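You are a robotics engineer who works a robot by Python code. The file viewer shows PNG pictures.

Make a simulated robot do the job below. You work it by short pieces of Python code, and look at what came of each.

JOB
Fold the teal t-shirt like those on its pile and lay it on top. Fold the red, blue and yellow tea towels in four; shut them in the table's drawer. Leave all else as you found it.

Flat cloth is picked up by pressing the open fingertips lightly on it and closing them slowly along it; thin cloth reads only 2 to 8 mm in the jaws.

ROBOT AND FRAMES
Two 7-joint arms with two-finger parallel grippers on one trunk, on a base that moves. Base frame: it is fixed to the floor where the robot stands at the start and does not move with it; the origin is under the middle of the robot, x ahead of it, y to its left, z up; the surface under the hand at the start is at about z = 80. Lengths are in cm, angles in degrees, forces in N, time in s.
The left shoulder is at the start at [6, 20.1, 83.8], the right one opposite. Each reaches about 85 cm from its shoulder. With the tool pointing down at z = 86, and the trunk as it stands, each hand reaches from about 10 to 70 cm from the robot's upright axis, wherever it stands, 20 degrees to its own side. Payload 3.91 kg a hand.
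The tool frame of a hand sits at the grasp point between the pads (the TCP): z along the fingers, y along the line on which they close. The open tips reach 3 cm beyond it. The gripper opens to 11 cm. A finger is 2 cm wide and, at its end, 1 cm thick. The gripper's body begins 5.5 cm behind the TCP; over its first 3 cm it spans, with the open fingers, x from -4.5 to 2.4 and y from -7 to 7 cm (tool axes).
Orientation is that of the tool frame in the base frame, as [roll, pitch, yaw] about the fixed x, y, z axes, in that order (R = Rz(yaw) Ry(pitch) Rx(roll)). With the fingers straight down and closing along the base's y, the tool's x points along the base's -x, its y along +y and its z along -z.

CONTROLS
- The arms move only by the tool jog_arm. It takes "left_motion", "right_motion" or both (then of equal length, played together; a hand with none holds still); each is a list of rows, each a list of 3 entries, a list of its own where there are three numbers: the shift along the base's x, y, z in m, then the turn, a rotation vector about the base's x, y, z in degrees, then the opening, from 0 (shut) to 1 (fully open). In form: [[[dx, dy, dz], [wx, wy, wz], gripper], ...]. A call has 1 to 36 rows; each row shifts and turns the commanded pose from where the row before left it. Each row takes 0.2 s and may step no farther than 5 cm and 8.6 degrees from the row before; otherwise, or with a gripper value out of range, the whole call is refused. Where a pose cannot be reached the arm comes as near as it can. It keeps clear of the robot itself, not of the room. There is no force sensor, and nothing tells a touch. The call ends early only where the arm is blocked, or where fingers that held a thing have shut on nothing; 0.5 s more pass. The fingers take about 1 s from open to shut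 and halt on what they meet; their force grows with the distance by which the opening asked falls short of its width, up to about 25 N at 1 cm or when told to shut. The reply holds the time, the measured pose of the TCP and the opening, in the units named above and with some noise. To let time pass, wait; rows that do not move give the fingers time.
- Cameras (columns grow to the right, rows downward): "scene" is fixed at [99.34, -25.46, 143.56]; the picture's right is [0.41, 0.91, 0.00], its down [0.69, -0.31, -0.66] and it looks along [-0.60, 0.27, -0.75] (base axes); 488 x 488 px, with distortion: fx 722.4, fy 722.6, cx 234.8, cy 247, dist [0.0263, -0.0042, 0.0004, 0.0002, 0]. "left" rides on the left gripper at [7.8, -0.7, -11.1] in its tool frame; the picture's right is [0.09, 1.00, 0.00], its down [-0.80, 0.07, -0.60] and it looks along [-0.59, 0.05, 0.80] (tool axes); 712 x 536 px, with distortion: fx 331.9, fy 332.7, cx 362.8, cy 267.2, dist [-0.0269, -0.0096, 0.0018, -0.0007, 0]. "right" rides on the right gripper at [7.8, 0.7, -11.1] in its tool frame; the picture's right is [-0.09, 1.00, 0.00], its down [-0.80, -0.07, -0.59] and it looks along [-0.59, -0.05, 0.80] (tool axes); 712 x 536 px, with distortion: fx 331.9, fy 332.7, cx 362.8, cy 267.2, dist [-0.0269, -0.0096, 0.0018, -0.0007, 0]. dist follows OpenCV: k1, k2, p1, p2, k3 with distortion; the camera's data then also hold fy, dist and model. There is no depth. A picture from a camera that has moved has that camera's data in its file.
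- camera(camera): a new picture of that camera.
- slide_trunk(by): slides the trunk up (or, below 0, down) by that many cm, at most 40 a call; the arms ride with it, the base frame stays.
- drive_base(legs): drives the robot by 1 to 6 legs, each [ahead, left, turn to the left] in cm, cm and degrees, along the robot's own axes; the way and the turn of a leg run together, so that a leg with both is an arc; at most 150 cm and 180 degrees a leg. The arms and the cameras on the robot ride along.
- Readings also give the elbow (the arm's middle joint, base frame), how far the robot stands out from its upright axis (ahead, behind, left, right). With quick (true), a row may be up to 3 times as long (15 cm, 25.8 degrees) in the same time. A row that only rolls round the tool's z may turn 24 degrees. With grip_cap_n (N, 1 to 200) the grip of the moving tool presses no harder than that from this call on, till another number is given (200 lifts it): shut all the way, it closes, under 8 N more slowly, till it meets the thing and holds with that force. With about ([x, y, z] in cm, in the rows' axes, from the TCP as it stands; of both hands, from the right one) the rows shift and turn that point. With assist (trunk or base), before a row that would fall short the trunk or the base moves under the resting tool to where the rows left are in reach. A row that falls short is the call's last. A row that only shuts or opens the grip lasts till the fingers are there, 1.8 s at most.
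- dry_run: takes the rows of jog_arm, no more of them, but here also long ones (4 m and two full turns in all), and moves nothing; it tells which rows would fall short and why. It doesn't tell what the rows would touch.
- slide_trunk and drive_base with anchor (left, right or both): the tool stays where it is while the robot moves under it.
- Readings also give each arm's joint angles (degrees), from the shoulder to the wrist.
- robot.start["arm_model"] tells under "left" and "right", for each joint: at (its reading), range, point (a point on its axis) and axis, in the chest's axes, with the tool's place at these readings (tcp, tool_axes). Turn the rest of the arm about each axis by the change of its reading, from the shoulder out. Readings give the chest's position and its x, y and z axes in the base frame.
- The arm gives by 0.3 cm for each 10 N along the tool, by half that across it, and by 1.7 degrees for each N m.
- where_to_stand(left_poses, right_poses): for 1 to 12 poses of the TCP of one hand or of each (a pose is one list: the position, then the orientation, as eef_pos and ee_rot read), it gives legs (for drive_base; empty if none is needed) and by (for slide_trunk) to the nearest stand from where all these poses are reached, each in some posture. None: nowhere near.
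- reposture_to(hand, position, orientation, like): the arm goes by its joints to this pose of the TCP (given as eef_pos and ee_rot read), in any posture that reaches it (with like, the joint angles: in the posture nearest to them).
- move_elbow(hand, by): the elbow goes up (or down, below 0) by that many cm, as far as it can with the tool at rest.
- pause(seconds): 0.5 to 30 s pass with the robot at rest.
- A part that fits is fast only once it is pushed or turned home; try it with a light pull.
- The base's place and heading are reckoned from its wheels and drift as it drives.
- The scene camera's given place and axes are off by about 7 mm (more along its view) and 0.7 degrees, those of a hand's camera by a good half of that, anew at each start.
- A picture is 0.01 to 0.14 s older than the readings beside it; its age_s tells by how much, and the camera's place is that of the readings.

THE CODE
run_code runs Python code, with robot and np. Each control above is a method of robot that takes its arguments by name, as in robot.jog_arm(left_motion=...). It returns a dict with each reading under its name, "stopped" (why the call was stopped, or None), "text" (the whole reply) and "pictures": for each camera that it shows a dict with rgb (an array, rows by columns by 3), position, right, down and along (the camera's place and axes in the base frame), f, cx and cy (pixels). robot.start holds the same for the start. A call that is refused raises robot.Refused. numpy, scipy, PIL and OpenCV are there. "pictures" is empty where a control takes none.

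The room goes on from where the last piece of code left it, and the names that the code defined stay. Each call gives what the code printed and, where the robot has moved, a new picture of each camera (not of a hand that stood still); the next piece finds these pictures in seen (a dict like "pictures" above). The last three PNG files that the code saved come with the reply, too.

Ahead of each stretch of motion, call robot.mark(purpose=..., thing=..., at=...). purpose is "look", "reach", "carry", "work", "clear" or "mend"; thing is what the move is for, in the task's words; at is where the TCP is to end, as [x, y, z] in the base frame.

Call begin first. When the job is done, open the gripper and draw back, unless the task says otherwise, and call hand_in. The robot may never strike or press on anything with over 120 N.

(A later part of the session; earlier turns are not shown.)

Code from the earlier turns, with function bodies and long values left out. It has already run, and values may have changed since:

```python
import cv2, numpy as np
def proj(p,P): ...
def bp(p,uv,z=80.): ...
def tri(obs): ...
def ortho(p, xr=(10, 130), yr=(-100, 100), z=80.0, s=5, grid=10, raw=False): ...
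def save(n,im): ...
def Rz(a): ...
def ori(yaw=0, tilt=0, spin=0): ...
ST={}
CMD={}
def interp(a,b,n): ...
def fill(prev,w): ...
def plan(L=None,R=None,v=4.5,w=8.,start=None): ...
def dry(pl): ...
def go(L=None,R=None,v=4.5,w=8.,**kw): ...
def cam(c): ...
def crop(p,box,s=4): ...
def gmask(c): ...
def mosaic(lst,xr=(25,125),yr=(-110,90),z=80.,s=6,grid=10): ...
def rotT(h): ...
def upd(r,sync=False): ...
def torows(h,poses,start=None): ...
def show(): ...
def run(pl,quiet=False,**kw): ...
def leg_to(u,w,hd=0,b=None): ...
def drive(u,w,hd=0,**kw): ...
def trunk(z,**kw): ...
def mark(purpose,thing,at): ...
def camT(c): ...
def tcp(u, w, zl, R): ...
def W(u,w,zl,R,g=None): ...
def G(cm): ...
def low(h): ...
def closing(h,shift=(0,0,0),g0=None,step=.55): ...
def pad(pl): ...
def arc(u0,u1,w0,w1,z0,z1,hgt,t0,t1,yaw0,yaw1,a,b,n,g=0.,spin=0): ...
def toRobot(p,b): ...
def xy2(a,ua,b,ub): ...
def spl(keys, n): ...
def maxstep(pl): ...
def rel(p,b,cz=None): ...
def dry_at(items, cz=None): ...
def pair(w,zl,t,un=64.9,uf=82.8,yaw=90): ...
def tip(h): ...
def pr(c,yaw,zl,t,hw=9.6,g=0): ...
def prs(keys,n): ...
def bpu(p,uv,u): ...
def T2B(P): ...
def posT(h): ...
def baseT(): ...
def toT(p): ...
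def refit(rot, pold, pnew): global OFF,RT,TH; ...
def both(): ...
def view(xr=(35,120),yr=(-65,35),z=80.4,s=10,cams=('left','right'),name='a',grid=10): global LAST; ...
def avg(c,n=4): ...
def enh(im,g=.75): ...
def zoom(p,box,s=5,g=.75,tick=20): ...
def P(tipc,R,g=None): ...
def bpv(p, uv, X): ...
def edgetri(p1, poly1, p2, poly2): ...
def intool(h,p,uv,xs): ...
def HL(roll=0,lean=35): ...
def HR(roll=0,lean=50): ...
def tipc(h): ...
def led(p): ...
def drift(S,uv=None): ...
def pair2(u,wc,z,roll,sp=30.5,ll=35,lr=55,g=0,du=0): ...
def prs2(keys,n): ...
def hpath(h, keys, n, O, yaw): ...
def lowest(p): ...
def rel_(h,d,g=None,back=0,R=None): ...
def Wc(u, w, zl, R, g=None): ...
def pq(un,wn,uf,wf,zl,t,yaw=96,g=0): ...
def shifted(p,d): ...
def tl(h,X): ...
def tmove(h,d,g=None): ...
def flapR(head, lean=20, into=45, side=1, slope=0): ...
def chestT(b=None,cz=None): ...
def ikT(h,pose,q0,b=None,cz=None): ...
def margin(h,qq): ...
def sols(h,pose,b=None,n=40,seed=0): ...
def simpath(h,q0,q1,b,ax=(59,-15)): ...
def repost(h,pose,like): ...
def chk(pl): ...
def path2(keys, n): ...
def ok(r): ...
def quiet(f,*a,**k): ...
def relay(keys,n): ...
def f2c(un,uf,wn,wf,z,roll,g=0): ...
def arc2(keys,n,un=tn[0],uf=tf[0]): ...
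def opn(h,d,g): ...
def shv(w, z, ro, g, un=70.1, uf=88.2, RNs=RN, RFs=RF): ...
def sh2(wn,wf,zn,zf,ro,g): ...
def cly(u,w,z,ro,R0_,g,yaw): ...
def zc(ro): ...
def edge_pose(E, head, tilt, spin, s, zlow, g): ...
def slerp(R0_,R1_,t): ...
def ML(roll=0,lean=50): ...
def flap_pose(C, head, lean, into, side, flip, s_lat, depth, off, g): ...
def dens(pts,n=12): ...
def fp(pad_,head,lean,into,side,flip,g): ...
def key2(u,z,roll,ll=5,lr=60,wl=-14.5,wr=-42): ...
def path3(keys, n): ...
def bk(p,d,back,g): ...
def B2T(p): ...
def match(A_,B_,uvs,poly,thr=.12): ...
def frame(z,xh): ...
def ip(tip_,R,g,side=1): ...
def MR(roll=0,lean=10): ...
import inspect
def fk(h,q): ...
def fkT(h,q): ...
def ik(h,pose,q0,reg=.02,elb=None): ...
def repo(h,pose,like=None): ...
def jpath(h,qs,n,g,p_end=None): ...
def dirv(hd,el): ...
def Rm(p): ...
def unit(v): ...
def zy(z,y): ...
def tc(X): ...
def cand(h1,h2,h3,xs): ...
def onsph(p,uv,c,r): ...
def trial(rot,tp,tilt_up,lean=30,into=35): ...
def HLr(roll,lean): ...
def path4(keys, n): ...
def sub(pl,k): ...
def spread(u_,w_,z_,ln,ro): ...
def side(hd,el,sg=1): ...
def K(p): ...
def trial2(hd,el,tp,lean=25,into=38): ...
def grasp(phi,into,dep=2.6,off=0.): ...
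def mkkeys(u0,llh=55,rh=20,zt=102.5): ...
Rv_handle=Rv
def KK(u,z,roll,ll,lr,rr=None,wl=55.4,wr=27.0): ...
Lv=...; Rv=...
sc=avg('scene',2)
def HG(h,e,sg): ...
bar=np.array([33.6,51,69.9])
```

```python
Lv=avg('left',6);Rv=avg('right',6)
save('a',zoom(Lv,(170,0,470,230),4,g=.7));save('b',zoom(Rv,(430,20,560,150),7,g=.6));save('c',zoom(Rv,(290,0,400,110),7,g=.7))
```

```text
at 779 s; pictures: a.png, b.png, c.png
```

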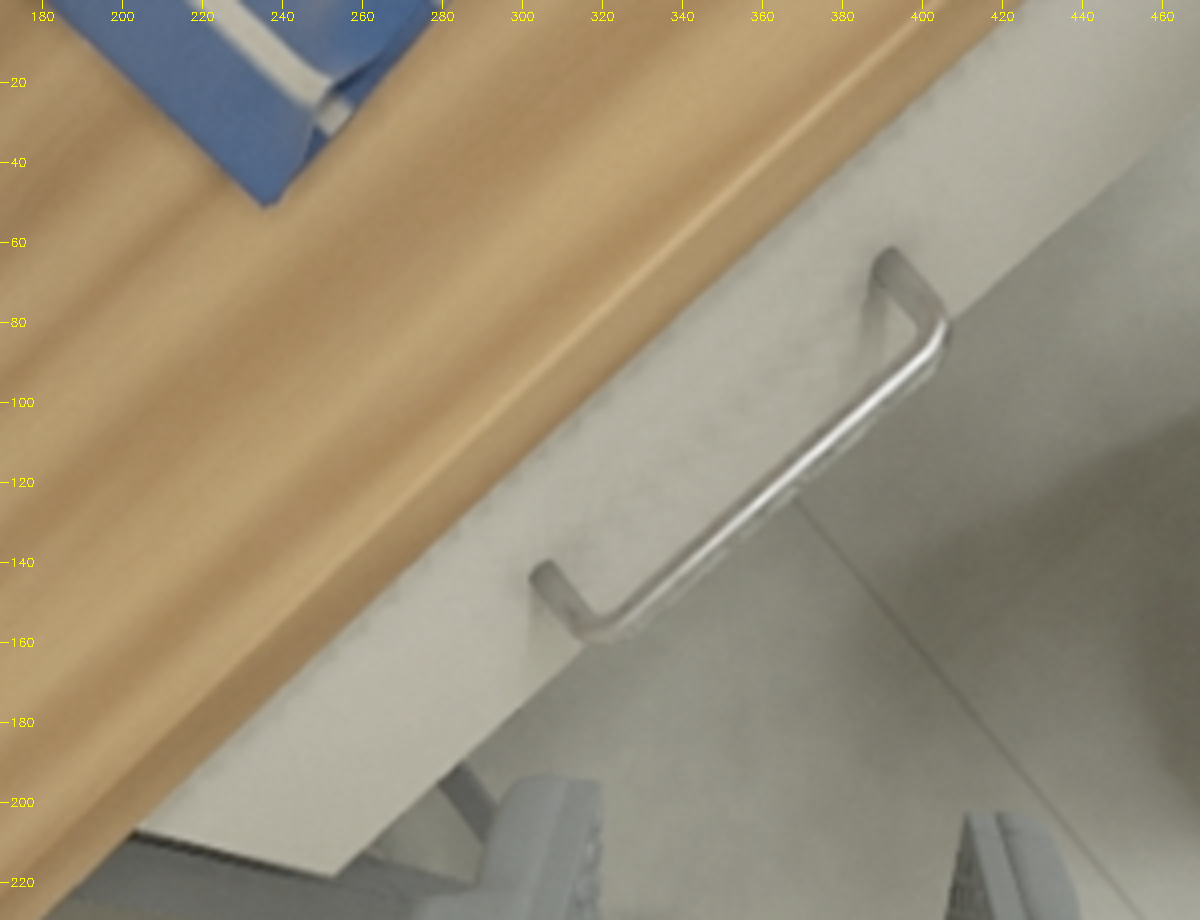

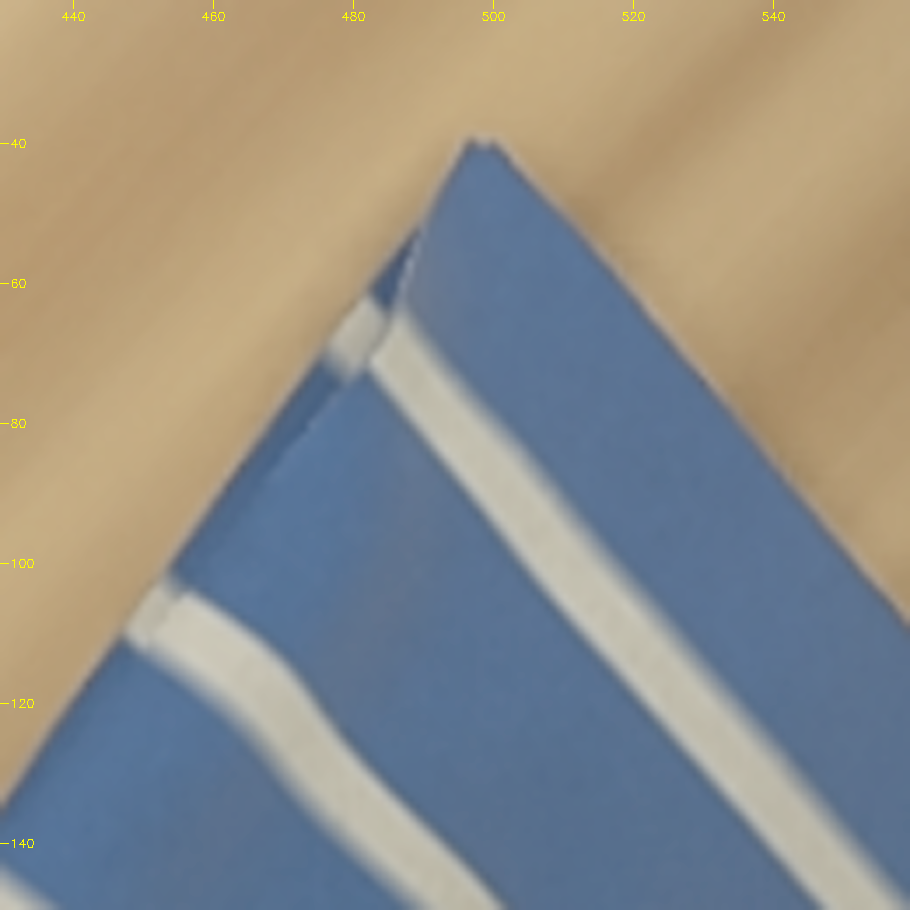

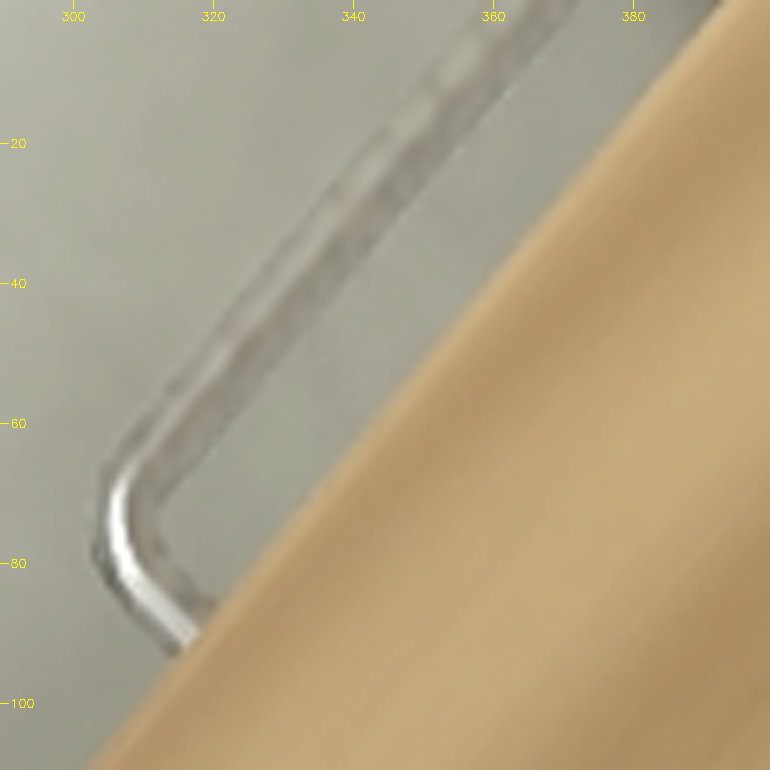

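```python
hc,res=tri([(Lv,(403.5,83)),(Rv,(307,75))]);print('bar right bend',hc,res)
zb=hc[2]
print('bar',bp(Lv,[(398,94),(360,126),(326,155)],zb),bp(Rv,[(312,63),(367,0)],zb))
print('roots',bp(Lv,[(391,65),(305,143)],zb))
print('table edge',bp(Lv,[(405,3),(300,96),(180,208),(148,248)],80.),bp(Rv,[(393,0),(303,108),(148,305)],80.))
ur=bp(Lv,[(391,65),(305,143)],zb)[:,0].mean()
print('front',bpu(Lv,[(203,207),(252,218),(316,161),(406,80),(480,22)],ur))
print('blue',bp(Rv,[(498,40),(628,196)],80.6),bp(Lv,[(236,51)],80.6))
```

```text
bar right bend [33.72 43.44 71.51] [0.4 0.4]
bar [[32.78 44.62 71.51]
 [32.98 51.14 71.51]
 [33.15 57.24 71.51]] [[33.59 45.13 71.51]
 [33.89 54.62 71.51]]
roots [[36.56 42.8  71.51]
 [36.61 58.49 71.51]]
table edge [[36.24 39.71 80.  ]
 [36.66 54.93 80.  ]
 [37.05 75.25 80.  ]
 [36.21 82.19 80.  ]] [[36.18 52.65 80.  ]
 [36.07 39.55 80.  ]
 [36.03 14.03 80.  ]]
front [[36.6 73.9 77.4]
 [36.6 73.7 65.4]
 [36.6 59.4 65.1]
 [36.6 40.8 65.1]
 [36.6 26.5 63.4]]
blue [[46.26 58.17 80.6 ]
 [73.87 61.06 80.6 ]] [[46.44 57.36 80.6 ]]
at 779 s; pictures: none, as the robot has not moved
```

```python
bar=np.array([33.4,51,71.])
for h in(0,20,30):
    for sg in(1,-1):
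        Rh=HG(h,30,sg)
        ws=[(bar+[-14,0,14],slerp(CMD['left'][1],Rh,.7),.4),(bar-9*Rh[:,2],Rh,.4),(bar,Rh,.4),(bar-[12,0,0],Rh,.4),(bar-[24,0,0],Rh,.4),(bar-[36,0,0],Rh,.4),(bar-[38,0,-20],slerp(Rh,ori(0,35),.4),.4),P((25,45,98),ori(0,35),.6),P((49,41,80),ori(0,35),.6)]
        pl=plan(ws,None,v=12,w=20);print(h,sg,len(pl['left']),quiet(dry,pl)['text'][:220])
```

```text
0 1 19 every row is in reach
0 -1 15 left hand would fall short: row 6, 7, 8, 9, 10, 11, 12, 13 (row 6: joint 2, 7 at its end (1 is at the shoulder); short by 6.1 cm and 1.0 degrees; another posture of the arm reaches the last pose; with assist the robot lo
20 1 20 every row is in reach
20 -1 17 every row is in reach
30 1 20 left hand would fall short: row 16, 17, 18, 19, 20 (row 16: joint 7 at its end (1 is at the shoulder); short by 1.8 cm and 3.0 degrees; another posture of the arm reaches the last pose; with assist the robot looks for a 
30 -1 19 every row is in reach
at 779 s; pictures: scene
```

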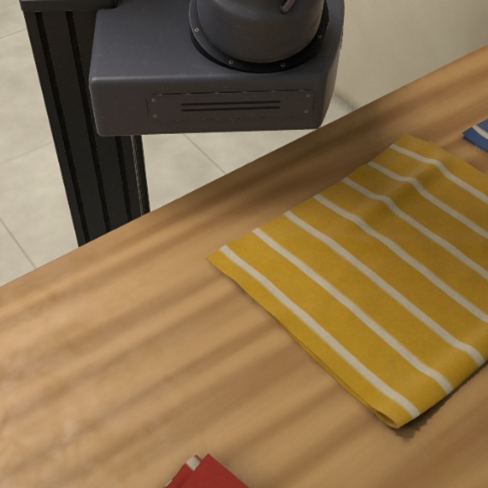

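```python
Rh=HG(20,30,-1)
ws=[(bar+[-15,-1,15],slerp(CMD['left'][1],Rh,.7),G(4)),(bar-9*Rh[:,2],Rh,G(4))]
mark('reach','drawer',bar);go(ws,None)
L2=avg('left',5);save('a',zoom(L2,(200,0,560,320),3,g=.7));print(proj(L2,np.array([[33.4,43.4,71.3],[33.4,58,71.3]])))
```

```text
left [26.18 47.84 75.3 ] z [ 0.81  0.34 -0.47] y [-0.5  -0.01 -0.86] open 4.03 q [96.7, 111.8, 53.6, 114.1, 29.6, -18.9, -94.1]
right [ 42.    33.72 102.58] z [-0.03  0.37 -0.93] y [0.66 0.71 0.26] open 3.95 q [-16.7, 24.2, 12.1, 123.8, 136.1, -26.4, -19.2]
t 781.7 baseT [17.18  3.39 56.65] chest z 112.58 stopped None
left err [ 0.1  -0.08  0.07] 0.4
[[376.14008327  50.8405955 ]
 [354.15964615 246.80436147]]
at 782 s; pictures: scene, left, a.png
```

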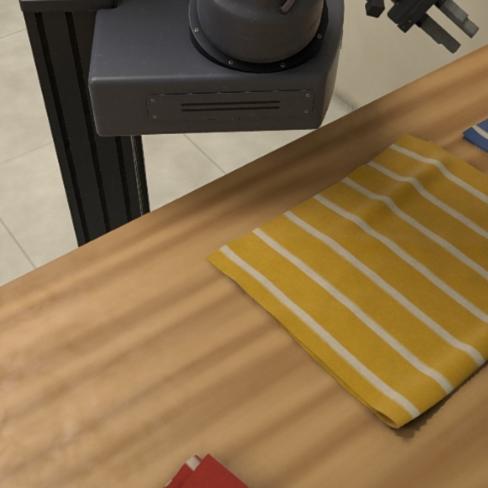

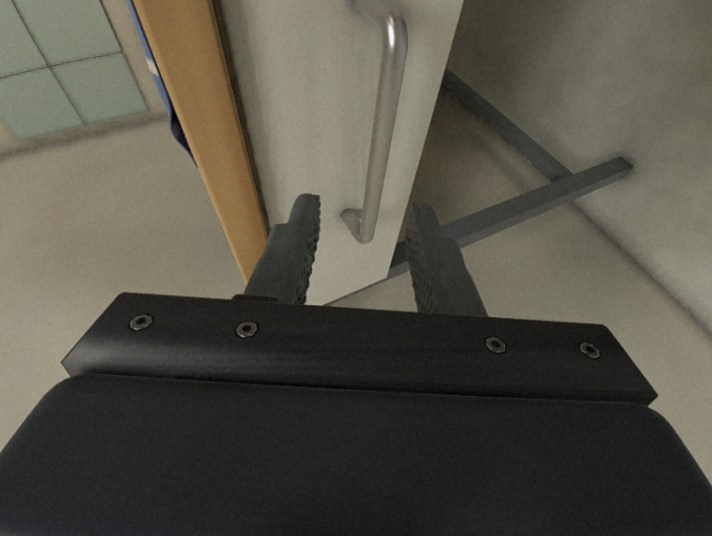

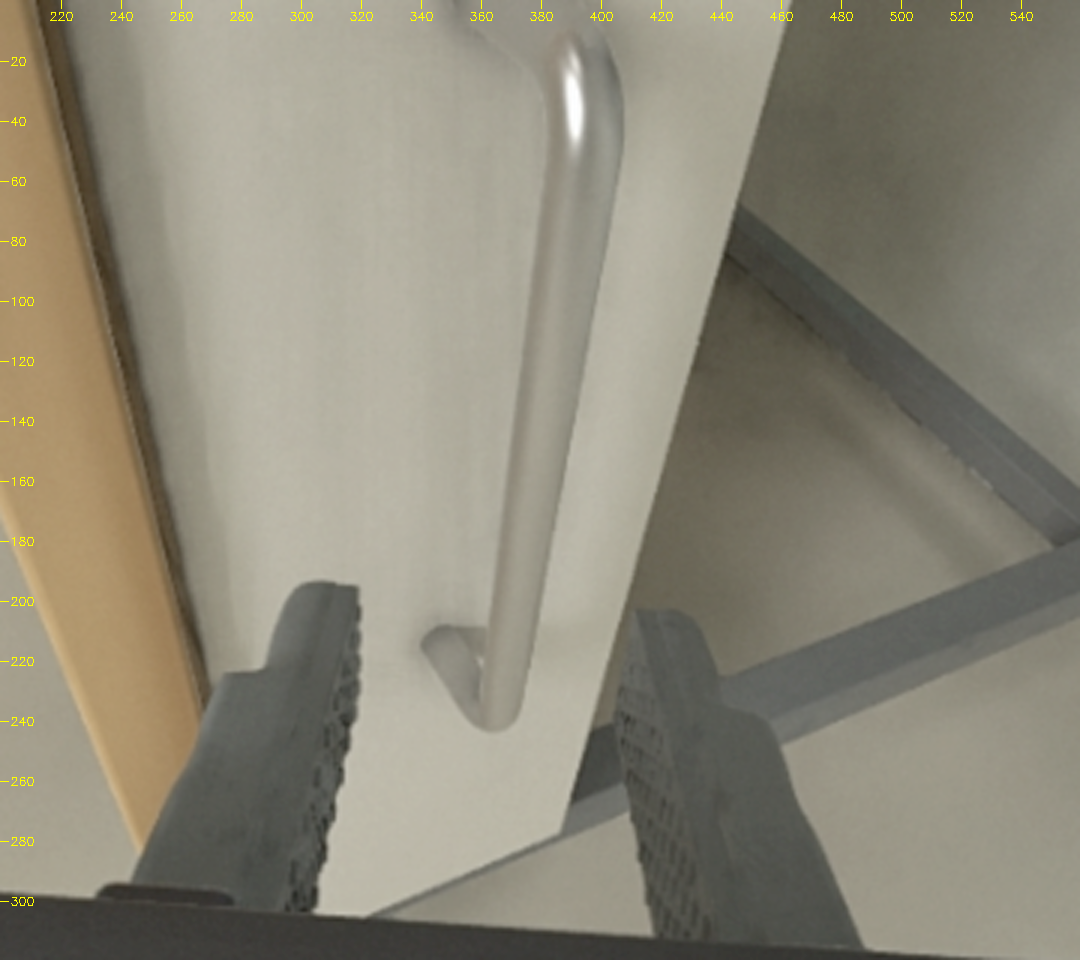

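```python
match(L2,Lv,[(394,50),(386,110),(377,170),(368,225)],[(402,90),(360,126),(322,158)])
print('left root',tri([(L2,(347,214)),(Lv,(305,143))]),'corner',tri([(L2,(387,278)),(Lv,(252,218))]))
print('top of front',);match(L2,Lv,[(226,30),(250,130),(268,220)],[(424,0),(300,114),(203,207)])
```

```text
(394, 50) [33.45, 43.54, 70.27] [402.0, 90.0] 0.04
(386, 110) [33.55, 46.6, 70.13] [384.0, 105.0] 0.02
(377, 170) [33.78, 50.97, 69.92] [360.0, 126.0] 0.05
(368, 225) [34.06, 56.83, 69.75] [328.0, 153.0] 0.05
left root (array([37.38, 58.64, 69.96]), array([0.09, 0.09])) corner (array([37.56, 74.59, 62.97]), array([0.19, 0.19]))
top of front
(226, 30) [36.76, 43.08, 77.02] [383.0, 38.0] 0.1
(250, 130) [36.74, 47.98, 76.93] [352.0, 66.0] 0.18
(268, 220) [37.16, 56.26, 76.77] [300.0, 114.0] 0.11
at 782 s; pictures: none, as the robot has not moved
```

```python
bar=np.array([33.75,50.8,69.95])
gp=(bar-1.3*Rh[:,2],Rh,G(3.2))
go([(bar-5*Rh[:,2],Rh,G(3.2)),gp],None,v=[2.5,1.6])
run({'left':[[gp[0],Rh,0.]]*3});print('grip',ST['left_opening'])
save('a',zoom(avg('left',2),(240,100,500,320),3,g=.7))
if .8<ST['left_opening']<1.6:
    mark('work','drawer',gp[0]-[20,0,0])
    go([(gp[0]-[3,0,0],Rh,0),(gp[0]-[20,0,0],Rh,0)],None,v=[.75,2.2])
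```

```text
left [32.69 50.38 70.66] z [ 0.82  0.34 -0.47] y [-0.5   0.   -0.87] open 3.22 q [83.0, 117.9, 54.5, 99.5, 17.1, -15.5, -80.5]
right [ 42.    33.71 102.58] z [-0.03  0.37 -0.93] y [0.66 0.71 0.26] open 3.95 q [-16.7, 24.0, 12.2, 123.8, 136.2, -26.6, -19.2]
t 783.2 baseT [17.18  3.39 56.65] chest z 112.5 stopped None
left err [-0.    0.02  0.1 ] 0.3
left [32.7  50.31 70.59] z [ 0.82  0.34 -0.47] y [-0.5  -0.   -0.87] open 1.19 q [83.1, 118.1, 54.5, 99.4, 17.2, -15.6, -80.5]
right [ 42.01  33.71 102.58] z [-0.03  0.37 -0.93] y [0.66 0.71 0.26] open 3.95 q [-16.7, 24.0, 12.2, 123.8, 136.2, -26.6, -19.3]
t 784.3 baseT [17.18  3.39 56.65] chest z 112.5 stopped None
left err [ 0.01 -0.04  0.03] 0.2
grip 1.19
left [13.62 50.33 70.64] z [ 0.82  0.33 -0.46] y [-0.49 -0.   -0.87] open 1.19 q [98.9, 93.1, 42.8, 102.0, 19.0, 11.7, -75.1]
right [ 42.04  33.69 102.58] z [-0.03  0.37 -0.93] y [0.66 0.71 0.26] open 3.95 q [-16.8, 23.9, 12.2, 123.9, 136.2, -26.5, -19.2]
t 787.1 baseT [17.18  3.39 56.65] chest z 112.51 stopped None
left err [ 0.93 -0.02  0.08] 0.8
at 787 s; pictures: scene, left, a.png
```

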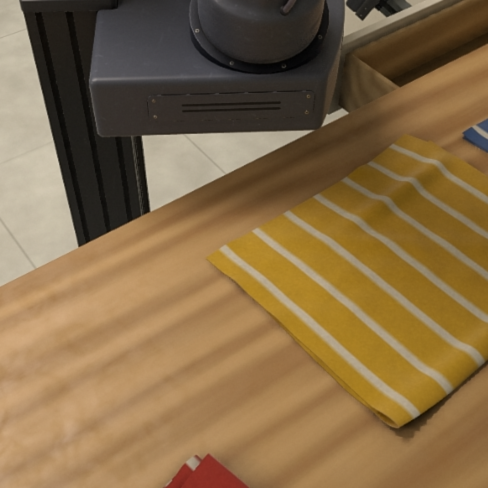

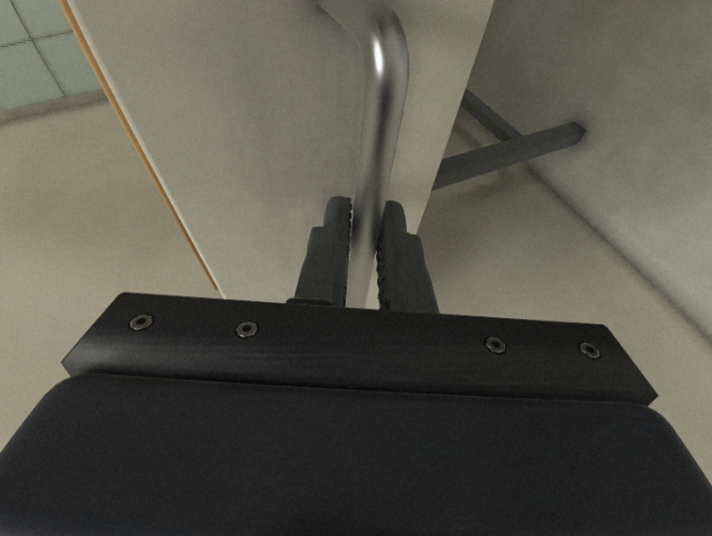

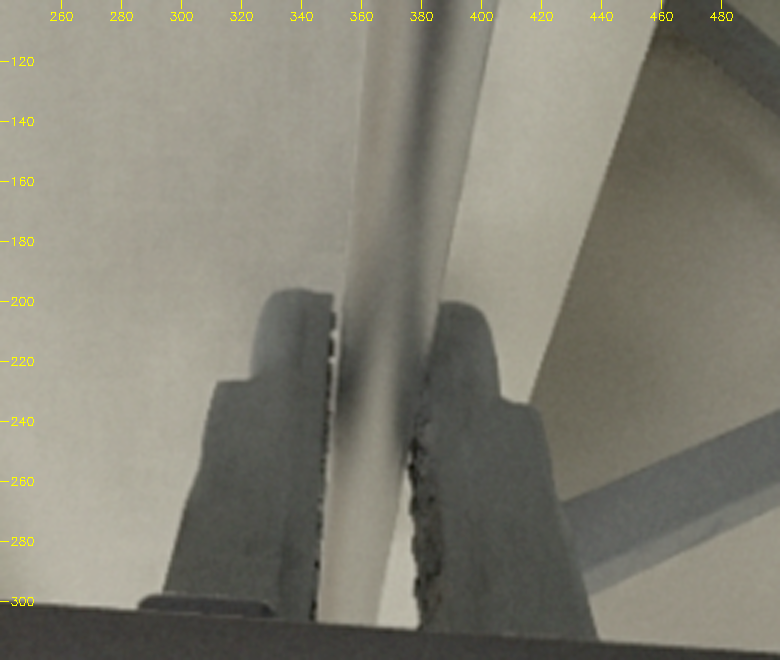

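```python
r=robot.pause(seconds=1);upd(r);print(posT('left'),CMD['left'][0])
Rv=avg('right',5);save('a',enh(Rv['rgb'],.6));save('b',zoom(avg('scene',4),(320,0,488,130),6,g=.55))
```

```text
[13.62131256 50.33165139 70.64      ] [12.69206301 50.35537381 70.5608002 ]
at 788 s; pictures: scene, a.png, b.png
```

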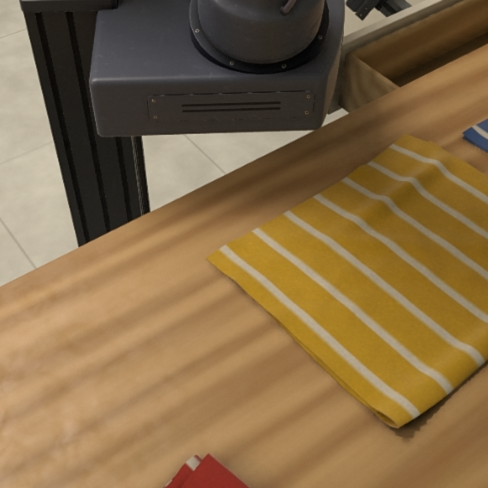

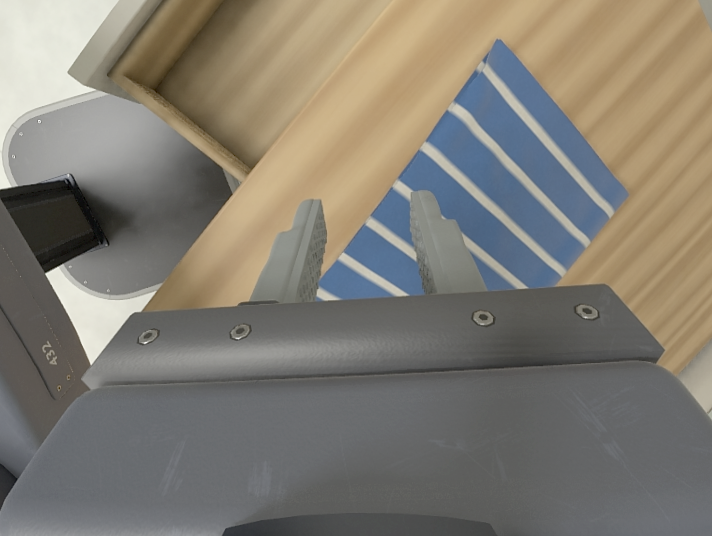

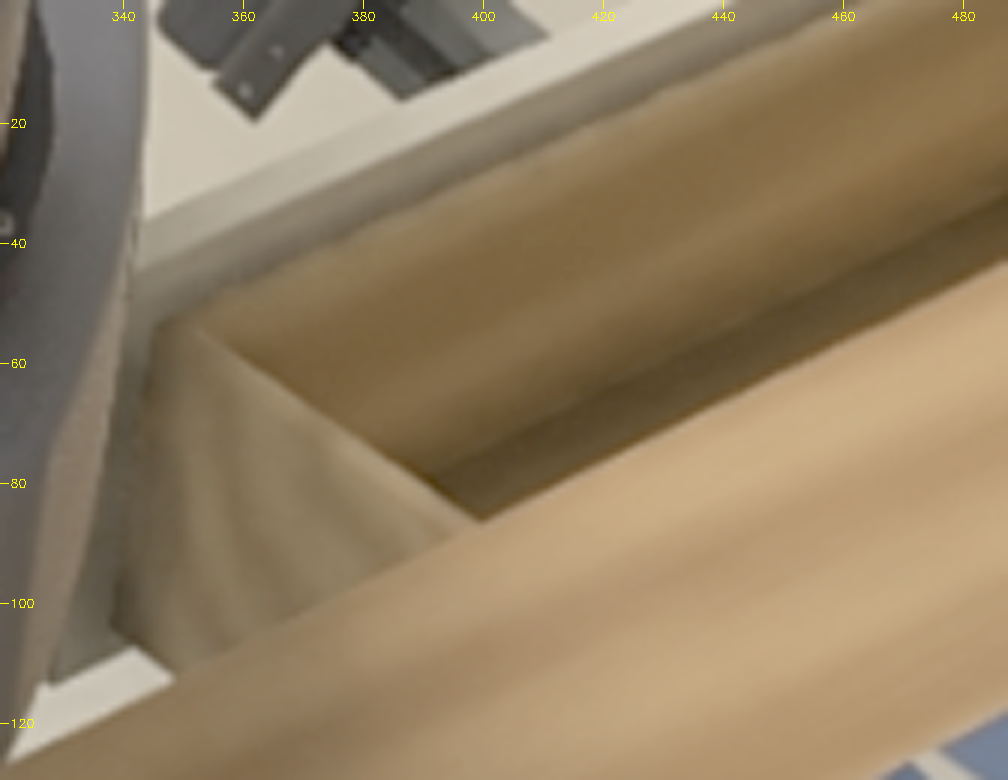

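```python
c=CMD['left'];p_before=posT('left')
quiet(go,[(c[0]-[.8,0,0],Rh,0)],None,v=.4);print(posT('left')-p_before,posT('left')-CMD['left'][0],ST['left_opening'])
```

```text
[-0.72560147  0.00158281  0.        ] [ 1.00364807 -0.02213961  0.0791998 ] 1.19
at 789 s; pictures: scene, left
```

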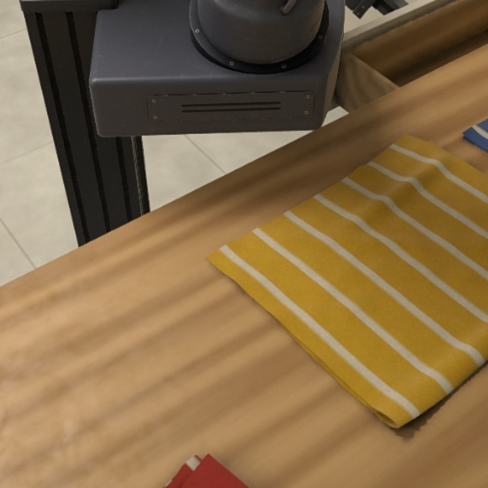

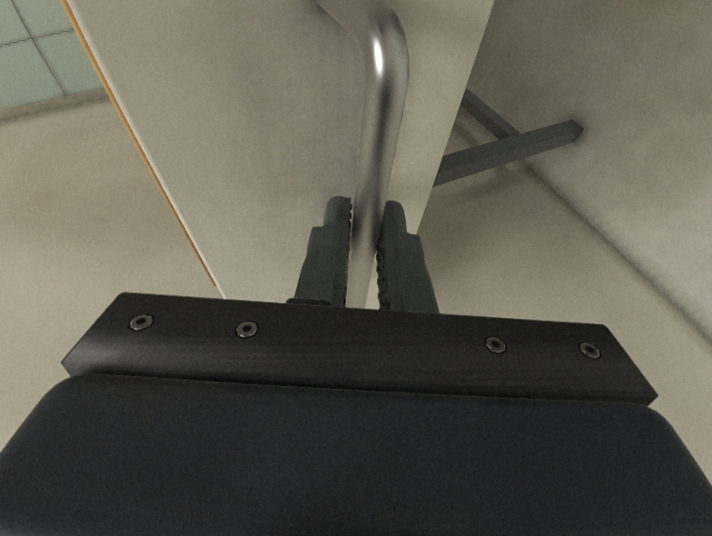

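```python
mark('work','drawer',gp[0]-[34,0,0])
for i in range(9):
    c=CMD['left'];quiet(run,{'left':[[c[0]-[1.7,0,0],Rh,0.]]})
    lag=posT('left')[0]-CMD['left'][0][0];print(round(gp[0][0]-posT('left')[0],1),round(lag,2),ST['left_opening'])
    if lag>1.35 or lag<.6: break
Rv=avg('right',3);save('a',enh(Rv['rgb'],.6))
```

```text
21.5 0.96 1.19
23.3 0.94 1.19
24.9 0.97 1.19
26.6 0.99 1.19
28.3 0.96 1.19
30.0 0.99 1.19
31.7 1.01 1.19
33.4 0.98 1.19
35.1 0.99 1.19
at 794 s; pictures: scene, left, a.png
```

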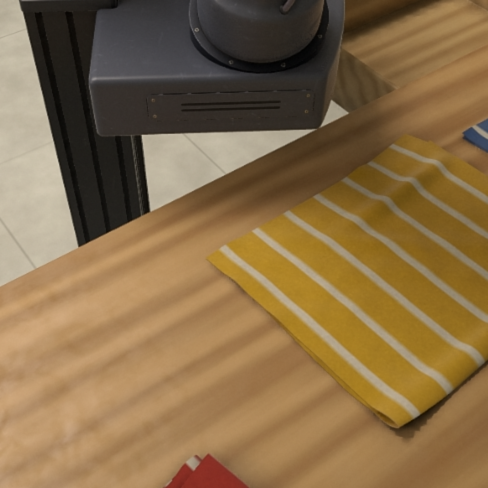

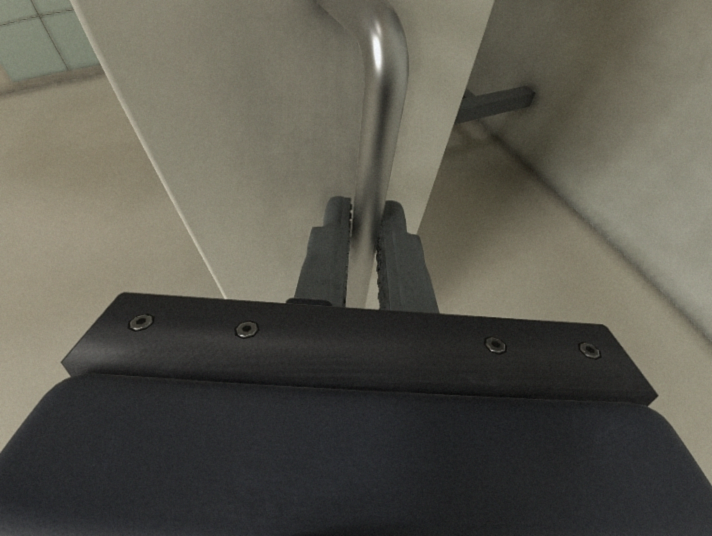

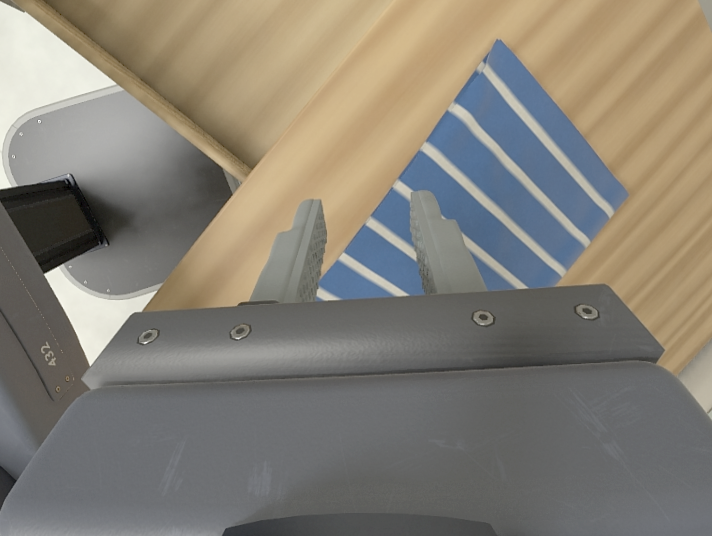

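```python
c=CMD['left'];print(quiet(dry,{'left':[[c[0]-[k,0,0],Rh,0.] for k in(4,8,12)]})['text'][:200])
for i in range(6):
    c=CMD['left'];quiet(run,{'left':[[c[0]-[1.7,0,0],Rh,0.]]})
    lag=posT('left')[0]-CMD['left'][0][0];print(round(gp[0][0]-posT('left')[0],1),round(lag,2),ST['left_opening'])
    if lag>1.3 or lag<.6: break
Rv=avg('right',3);save('a',enh(Rv['rgb'],.6))
```

```text
every row is in reach
36.7 1.07 1.19
38.5 1.03 1.19
40.2 1.02 1.19
40.9 2.0 1.19
at 797 s; pictures: scene, left, a.png
```

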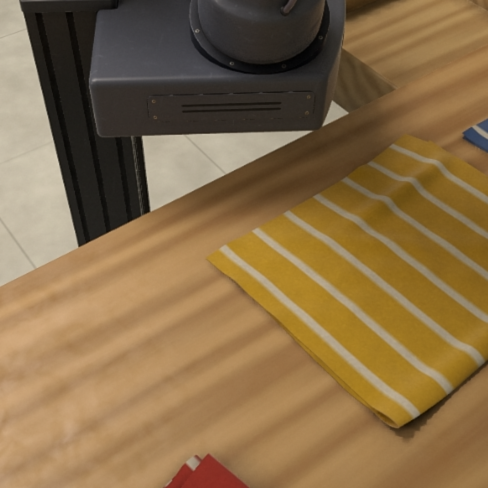

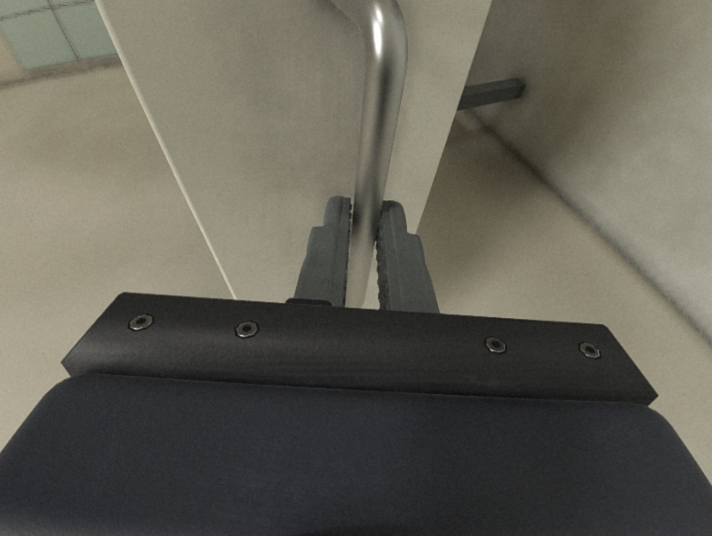

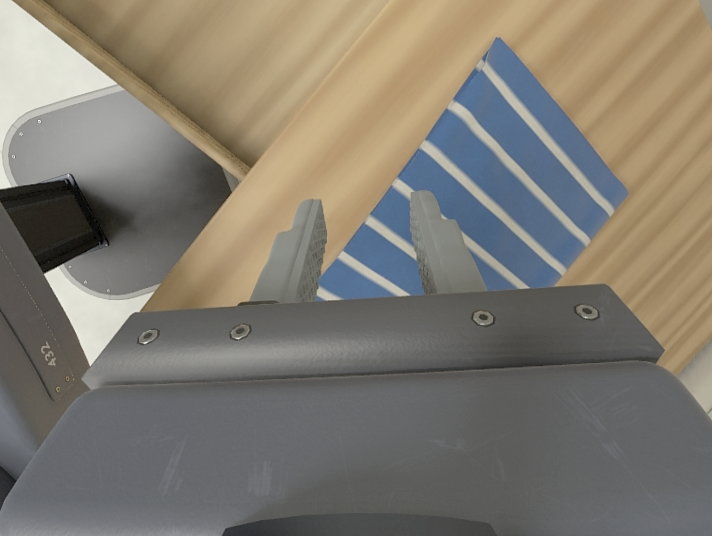

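```python
pm=posT('left');drawer_tcp=pm+[.25,0,0]
mark('clear','drawer',(2,49,100))
run({'left':[[drawer_tcp,Rh,0.],[drawer_tcp,Rh,G(3.2)],[drawer_tcp,Rh,G(3.2)]]},quiet=True)
ws=[(drawer_tcp-6*Rh[:,2],Rh,G(3.2)),(drawer_tcp+[-6,-2,19],slerp(Rh,ori(0,8),.45),G(4)),P((2,49,98),ori(0,8),G(6))]
pl=plan(ws,None,v=[2.5,4.2,4.2]);r=dry(pl)
if ok(r):
    run(pl);Lv=avg('left',4);save('a',enh(Lv['rgb'][:330],.7))
```

```text
dry 18 rows step 1 : every row is in reach
left [  1.56  49.08 101.03] z [ 0.14  0.   -0.99] y [0. 1. 0.] open 5.98 q [85.4, 6.2, 52.2, 122.4, -19.4, 44.1, -79.0]
right [ 42.    33.71 102.59] z [-0.03  0.37 -0.93] y [0.66 0.71 0.26] open 3.95 q [-16.8, 24.2, 12.0, 123.9, 136.0, -26.4, -19.1]
t 801.7 baseT [17.18  3.39 56.65] chest z 112.62 stopped None
left err [-0.03  0.08  0.06] 0.3
at 802 s; pictures: scene, left, a.png
```

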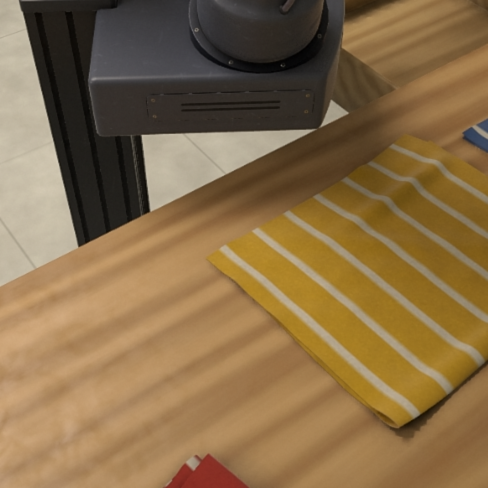

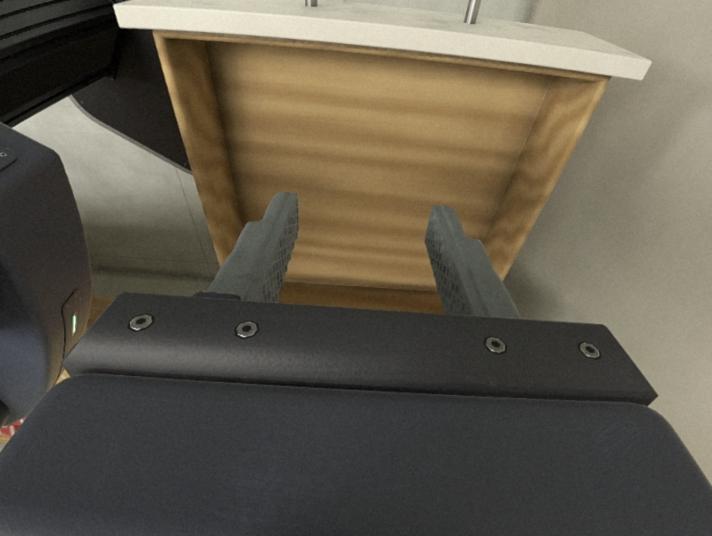

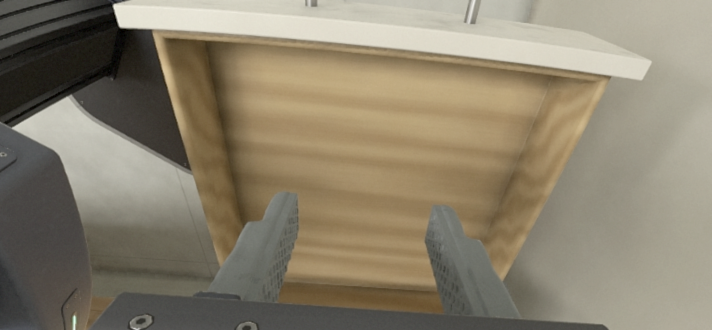

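```python
Lv=avg('left',8);Ldr=Lv
save('a',zoom(Lv,(100,0,330,300),4,g=.6));save('b',zoom(Lv,(430,30,660,310),4,g=.6))
print('front top',bp(Lv,[(113,4),(120,28),(651,61),(643,79)],76.8))
for z_ in(74.,75.): print('wall top',z_,bp(Lv,[(153,32),(165,40),(610,78),(598,84),(222,265),(505,280)],z_).tolist())
for z_ in(64.,65.,66.): print('floor',z_,bp(Lv,[(208,44),(552,79),(245,222),(488,232)],z_).tolist())
match(Lv,Rv,[(160,60),(190,165),(215,245)],[(15,0),(120,85),(240,180)])
```

```text
front top [[-3.29 27.17 76.8 ]
 [-1.48 27.15 76.8 ]
 [-3.24 75.05 76.8 ]
 [-1.67 75.23 76.8 ]]
wall top 74.0 [[-0.76, 28.55, 74.0], [-0.13, 29.53, 74.0], [-0.79, 73.88, 74.0], [-0.08, 72.93, 74.0], [30.15, 28.88, 74.0], [29.26, 74.23, 74.0]]
wall top 75.0 [[-0.94, 29.09, 75.0], [-0.33, 30.03, 75.0], [-0.97, 73.19, 75.0], [-0.29, 72.27, 75.0], [29.13, 29.4, 75.0], [28.27, 73.53, 75.0]]
floor 64.0 [[2.07, 29.68, 64.0], [2.14, 73.2, 64.0], [29.16, 30.0, 64.0], [27.39, 73.37, 64.0]]
floor 65.0 [[1.86, 30.08, 65.0], [1.93, 72.67, 65.0], [28.38, 30.39, 65.0], [26.64, 72.84, 65.0]]
floor 66.0 [[1.65, 30.48, 66.0], [1.72, 72.14, 66.0], [27.59, 30.78, 66.0], [25.9, 72.31, 66.0]]
(160, 60) [3.98, 27.12, 67.36] [15.0, 0.0] 2.1
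(190, 165) [11.55, 30.08, 76.82] [15.0, 0.0] 0.05
(215, 245) [24.16, 29.78, 76.03] [140.0, 101.0] 0.0
at 802 s; pictures: a.png, b.png
```

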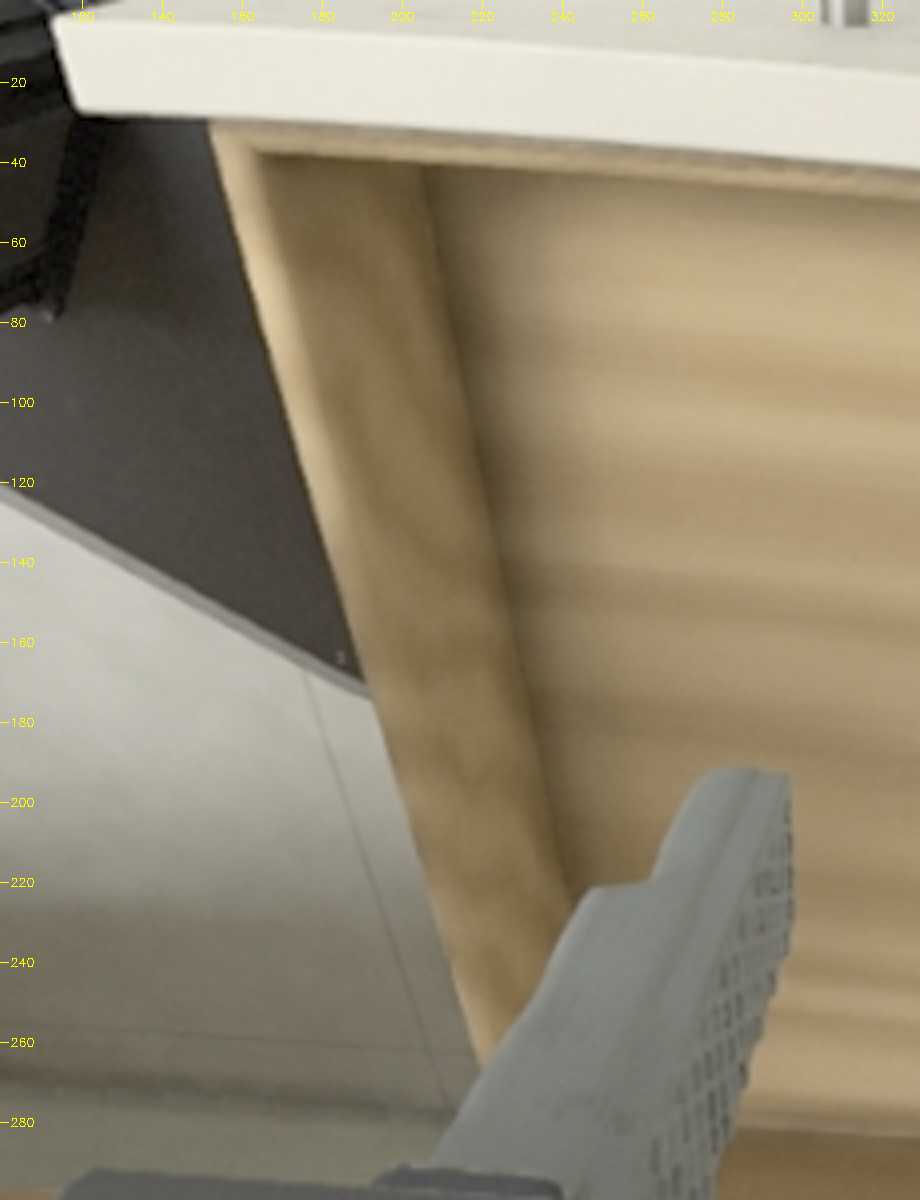

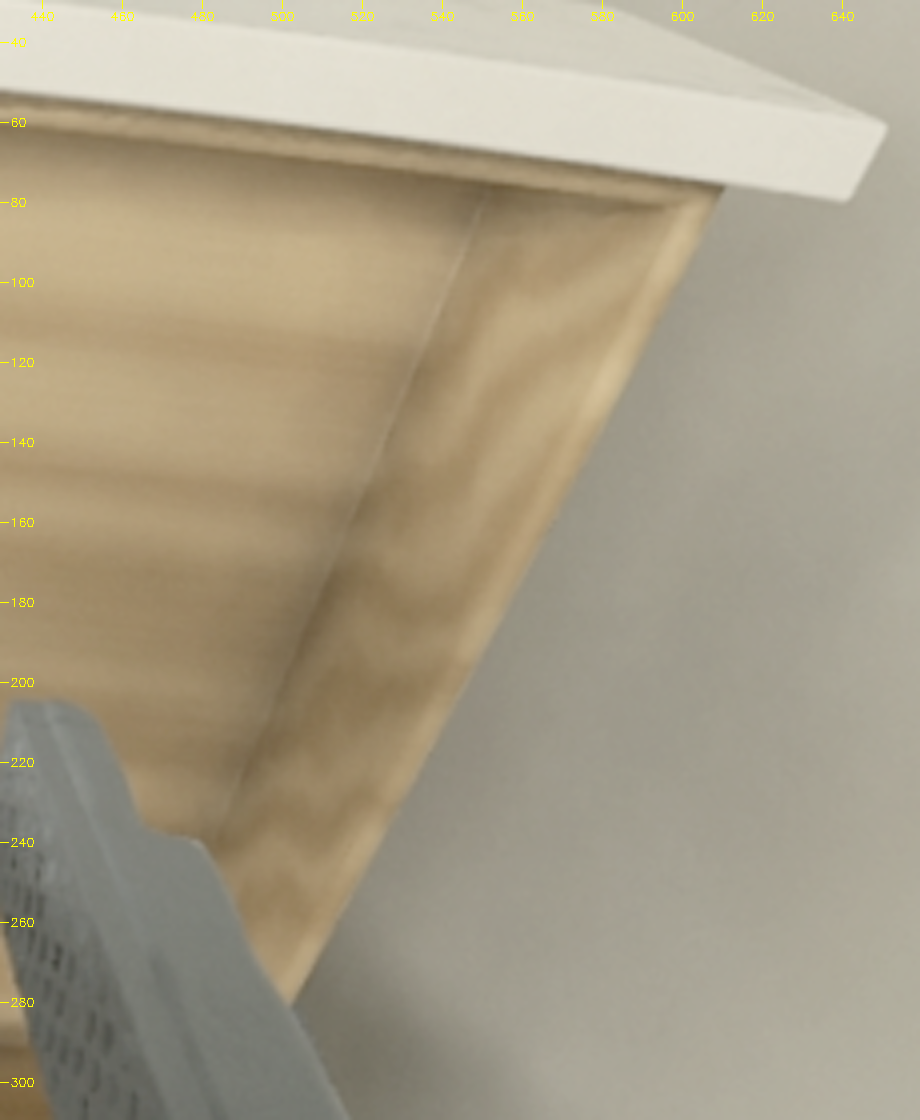

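```python
def UL(roll=0,lean=14,psi=0): return Rz(90+psi)@HL(roll,lean)
def UR(roll=0,lean=14,psi=0): return Rz(90+psi)@MR(roll,lean)
psi=6;ed=dirv(psi,0);m0=np.array([48.15,40.5,0])
pn=m0+2.3*ed;pf=m0+20.6*ed
Lw=[P((20,46,98),ori(0,10,80),G(7)),P(pn+[0,0,92],UL(0,14,psi),G(7))]
Rw=[P((56,38,97),slerp(CMD['right'][1],UR(0,14,psi),.55),G(7)),P(pf+[0,0,92],UR(0,14,psi),G(7))]
print(np.round(UL(0,14,psi),2),np.round(UR(0,14,psi),2))
for sp in(80,-80):
    Lw[0]=P((22,46,98),ori(0,10,sp),G(7))
    pl=plan(Lw+[P(pn+[0,0,80.2],UL(0,14,psi),G(7))],Rw+[P(pf+[0,0,80.2],UR(0,14,psi),G(7))]);dry(pl)
```

```text
[[ 0.96  0.1   0.24]
 [ 0.1  -0.99  0.03]
 [ 0.24  0.   -0.97]] [[-0.96 -0.1  -0.24]
 [-0.1   0.99 -0.03]
 [ 0.24  0.   -0.97]]
dry 28 rows step 1 : every row is in reach
dry 26 rows step 1 : every row is in reach
at 802 s; pictures: scene
```

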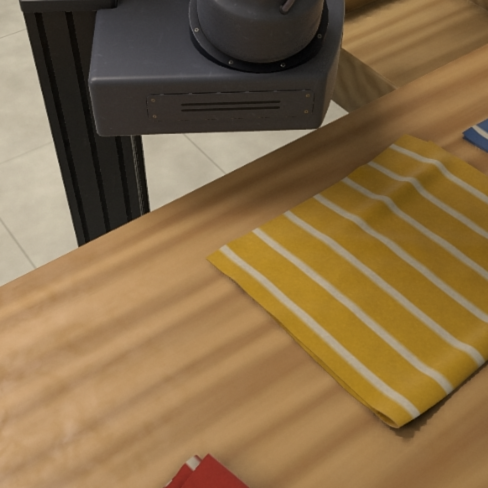

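```python
def DP(w,z,roll,un=7.5,ll=11,lr=11,sp=18.3): return P((un,w,z),UL(roll,ll),0),P((un+sp,w,z),UR(roll,lr),0)
seq1=[DP(62,100,0),DP(68,85,5),DP(64,77,20),DP(57,70,35),DP(54,67.5,42)]
seq2=[DP(40,100,0),DP(34,85,-5),DP(38,77,-20),DP(45,70,-35),DP(48,67.5,-42)]
for b in[(17,10,85),(17,12,90),(18,8,75)]:
  for sp in(93,-87):
    Lw[0]=P((22,46,98),ori(0,10,sp),G(7))
    p1=plan(Lw+[P(pn+[0,0,80.2],UL(0,14,psi),G(7)),P(pn+[0,0,101],UL(0,14,psi),0)],Rw+[P(pf+[0,0,80.2],UR(0,14,psi),G(7)),P(pf+[0,0,101],UR(0,14,psi),0)],v=12,w=20)
    pl={'left':p1['left']+[rel(s[0],b) for s in seq1+seq2],'right':p1['right']+[rel(s[1],b) for s in seq1+seq2]}
    print(b,sp,len(p1['left']),quiet(dry,pl)['text'][:330])
```

```text
(17, 10, 85) 93 13 left hand would fall short: row 20 (row 20: the arm would meet the robot's body; short by 0.8 cm and 0.0 degrees; another posture of the arm reaches the last pose; with assist the robot looks for a place from which the rows are in reach)
(17, 10, 85) -87 13 left hand would fall short: row 14, 15, 16, 17, 18, 19, 20 (row 14: joint 7 at its end (1 is at the shoulder); short by 14.2 cm and 24.0 degrees; another posture of the arm reaches the last pose; with assist the robot looks for a place from which the rows are in reach)
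right hand would fall short: row 14, 15 (row 14: the arm wou
(17, 12, 90) 93 13 left hand would fall short: row 20 (row 20: the arm would meet the robot's body; short by 3.0 cm and 1.0 degrees; another posture of the arm reaches the last pose; with assist the robot looks for a place from which the rows are in reach)
right hand would fall short: row 20 (row 20: the arm would meet the robot's body; short by 3
(17, 12, 90) -87 13 left hand would fall short: row 14, 15, 16, 17, 18, 19, 20, 21, 22, 23 (row 14: joint 7 at its end (1 is at the shoulder); short by 11.1 cm and 27.0 degrees; another posture of the arm reaches the last pose; with assist the robot looks for a place from which the rows are in reach)
right hand would fall short: row 20 (row 20: the
(18, 8, 75) 93 13 left hand would fall short: row 18, 20, 21 (row 18: the arm would meet the other arm; short by 1.2 cm and 2.0 degrees; another posture of the arm reaches the last pose; with assist the robot looks for a place from which the rows are in reach)
(18, 8, 75) -87 13 left hand would fall short: row 14, 15, 16, 17, 18, 19, 20, 21 (row 14: joint 7 at its end (1 is at the shoulder); short by 19.9 cm and 16.0 degrees; another posture of the arm reaches the last pose; with assist the robot looks for a place from which the rows are in reach)
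right hand would fall short: row 14, 15, 18 (row 14: the
at 802 s; pictures: scene
```

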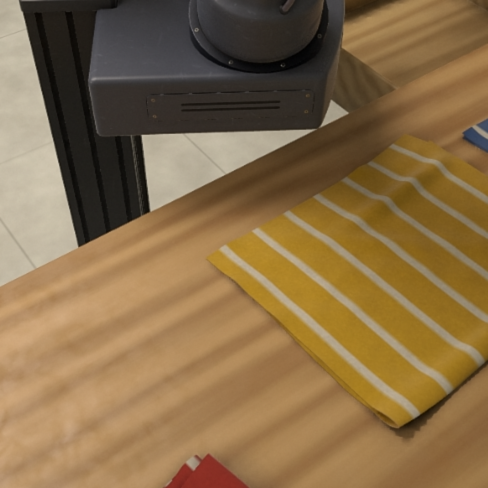

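```python
Lw[0]=P((22,46,98),ori(0,10,93),G(7))
mark('reach','blue tea towel',pf+[0,0,83])
go(Lw,Rw)
Lv=avg('left',4);Rv=avg('right',4)
save('a',ortho(Lv,(40,80),(18,66),80.6,16,5));save('b',ortho(Rv,(40,80),(18,66),80.6,16,5))
```

```text
left [49.81 40.72 94.99] z [ 0.24  0.02 -0.97] y [ 0.1 -1.   0. ] open 7.07 q [-30.4, 54.2, -1.7, 89.8, -19.2, 34.3, 172.5]
right [69.45 42.74 94.96] z [-0.24 -0.03 -0.97] y [-0.1   0.99 -0.  ] open 7.07 q [16.9, 65.1, 32.2, 50.0, 141.7, -81.7, -117.1]
t 807.6 baseT [17.18  3.39 56.65] chest z 112.51 stopped None
left err [0.09 0.05 0.08] 0.4
right err [0.09 0.01 0.05] 0.3
at 808 s; pictures: scene, right, left, a.png, b.png
```

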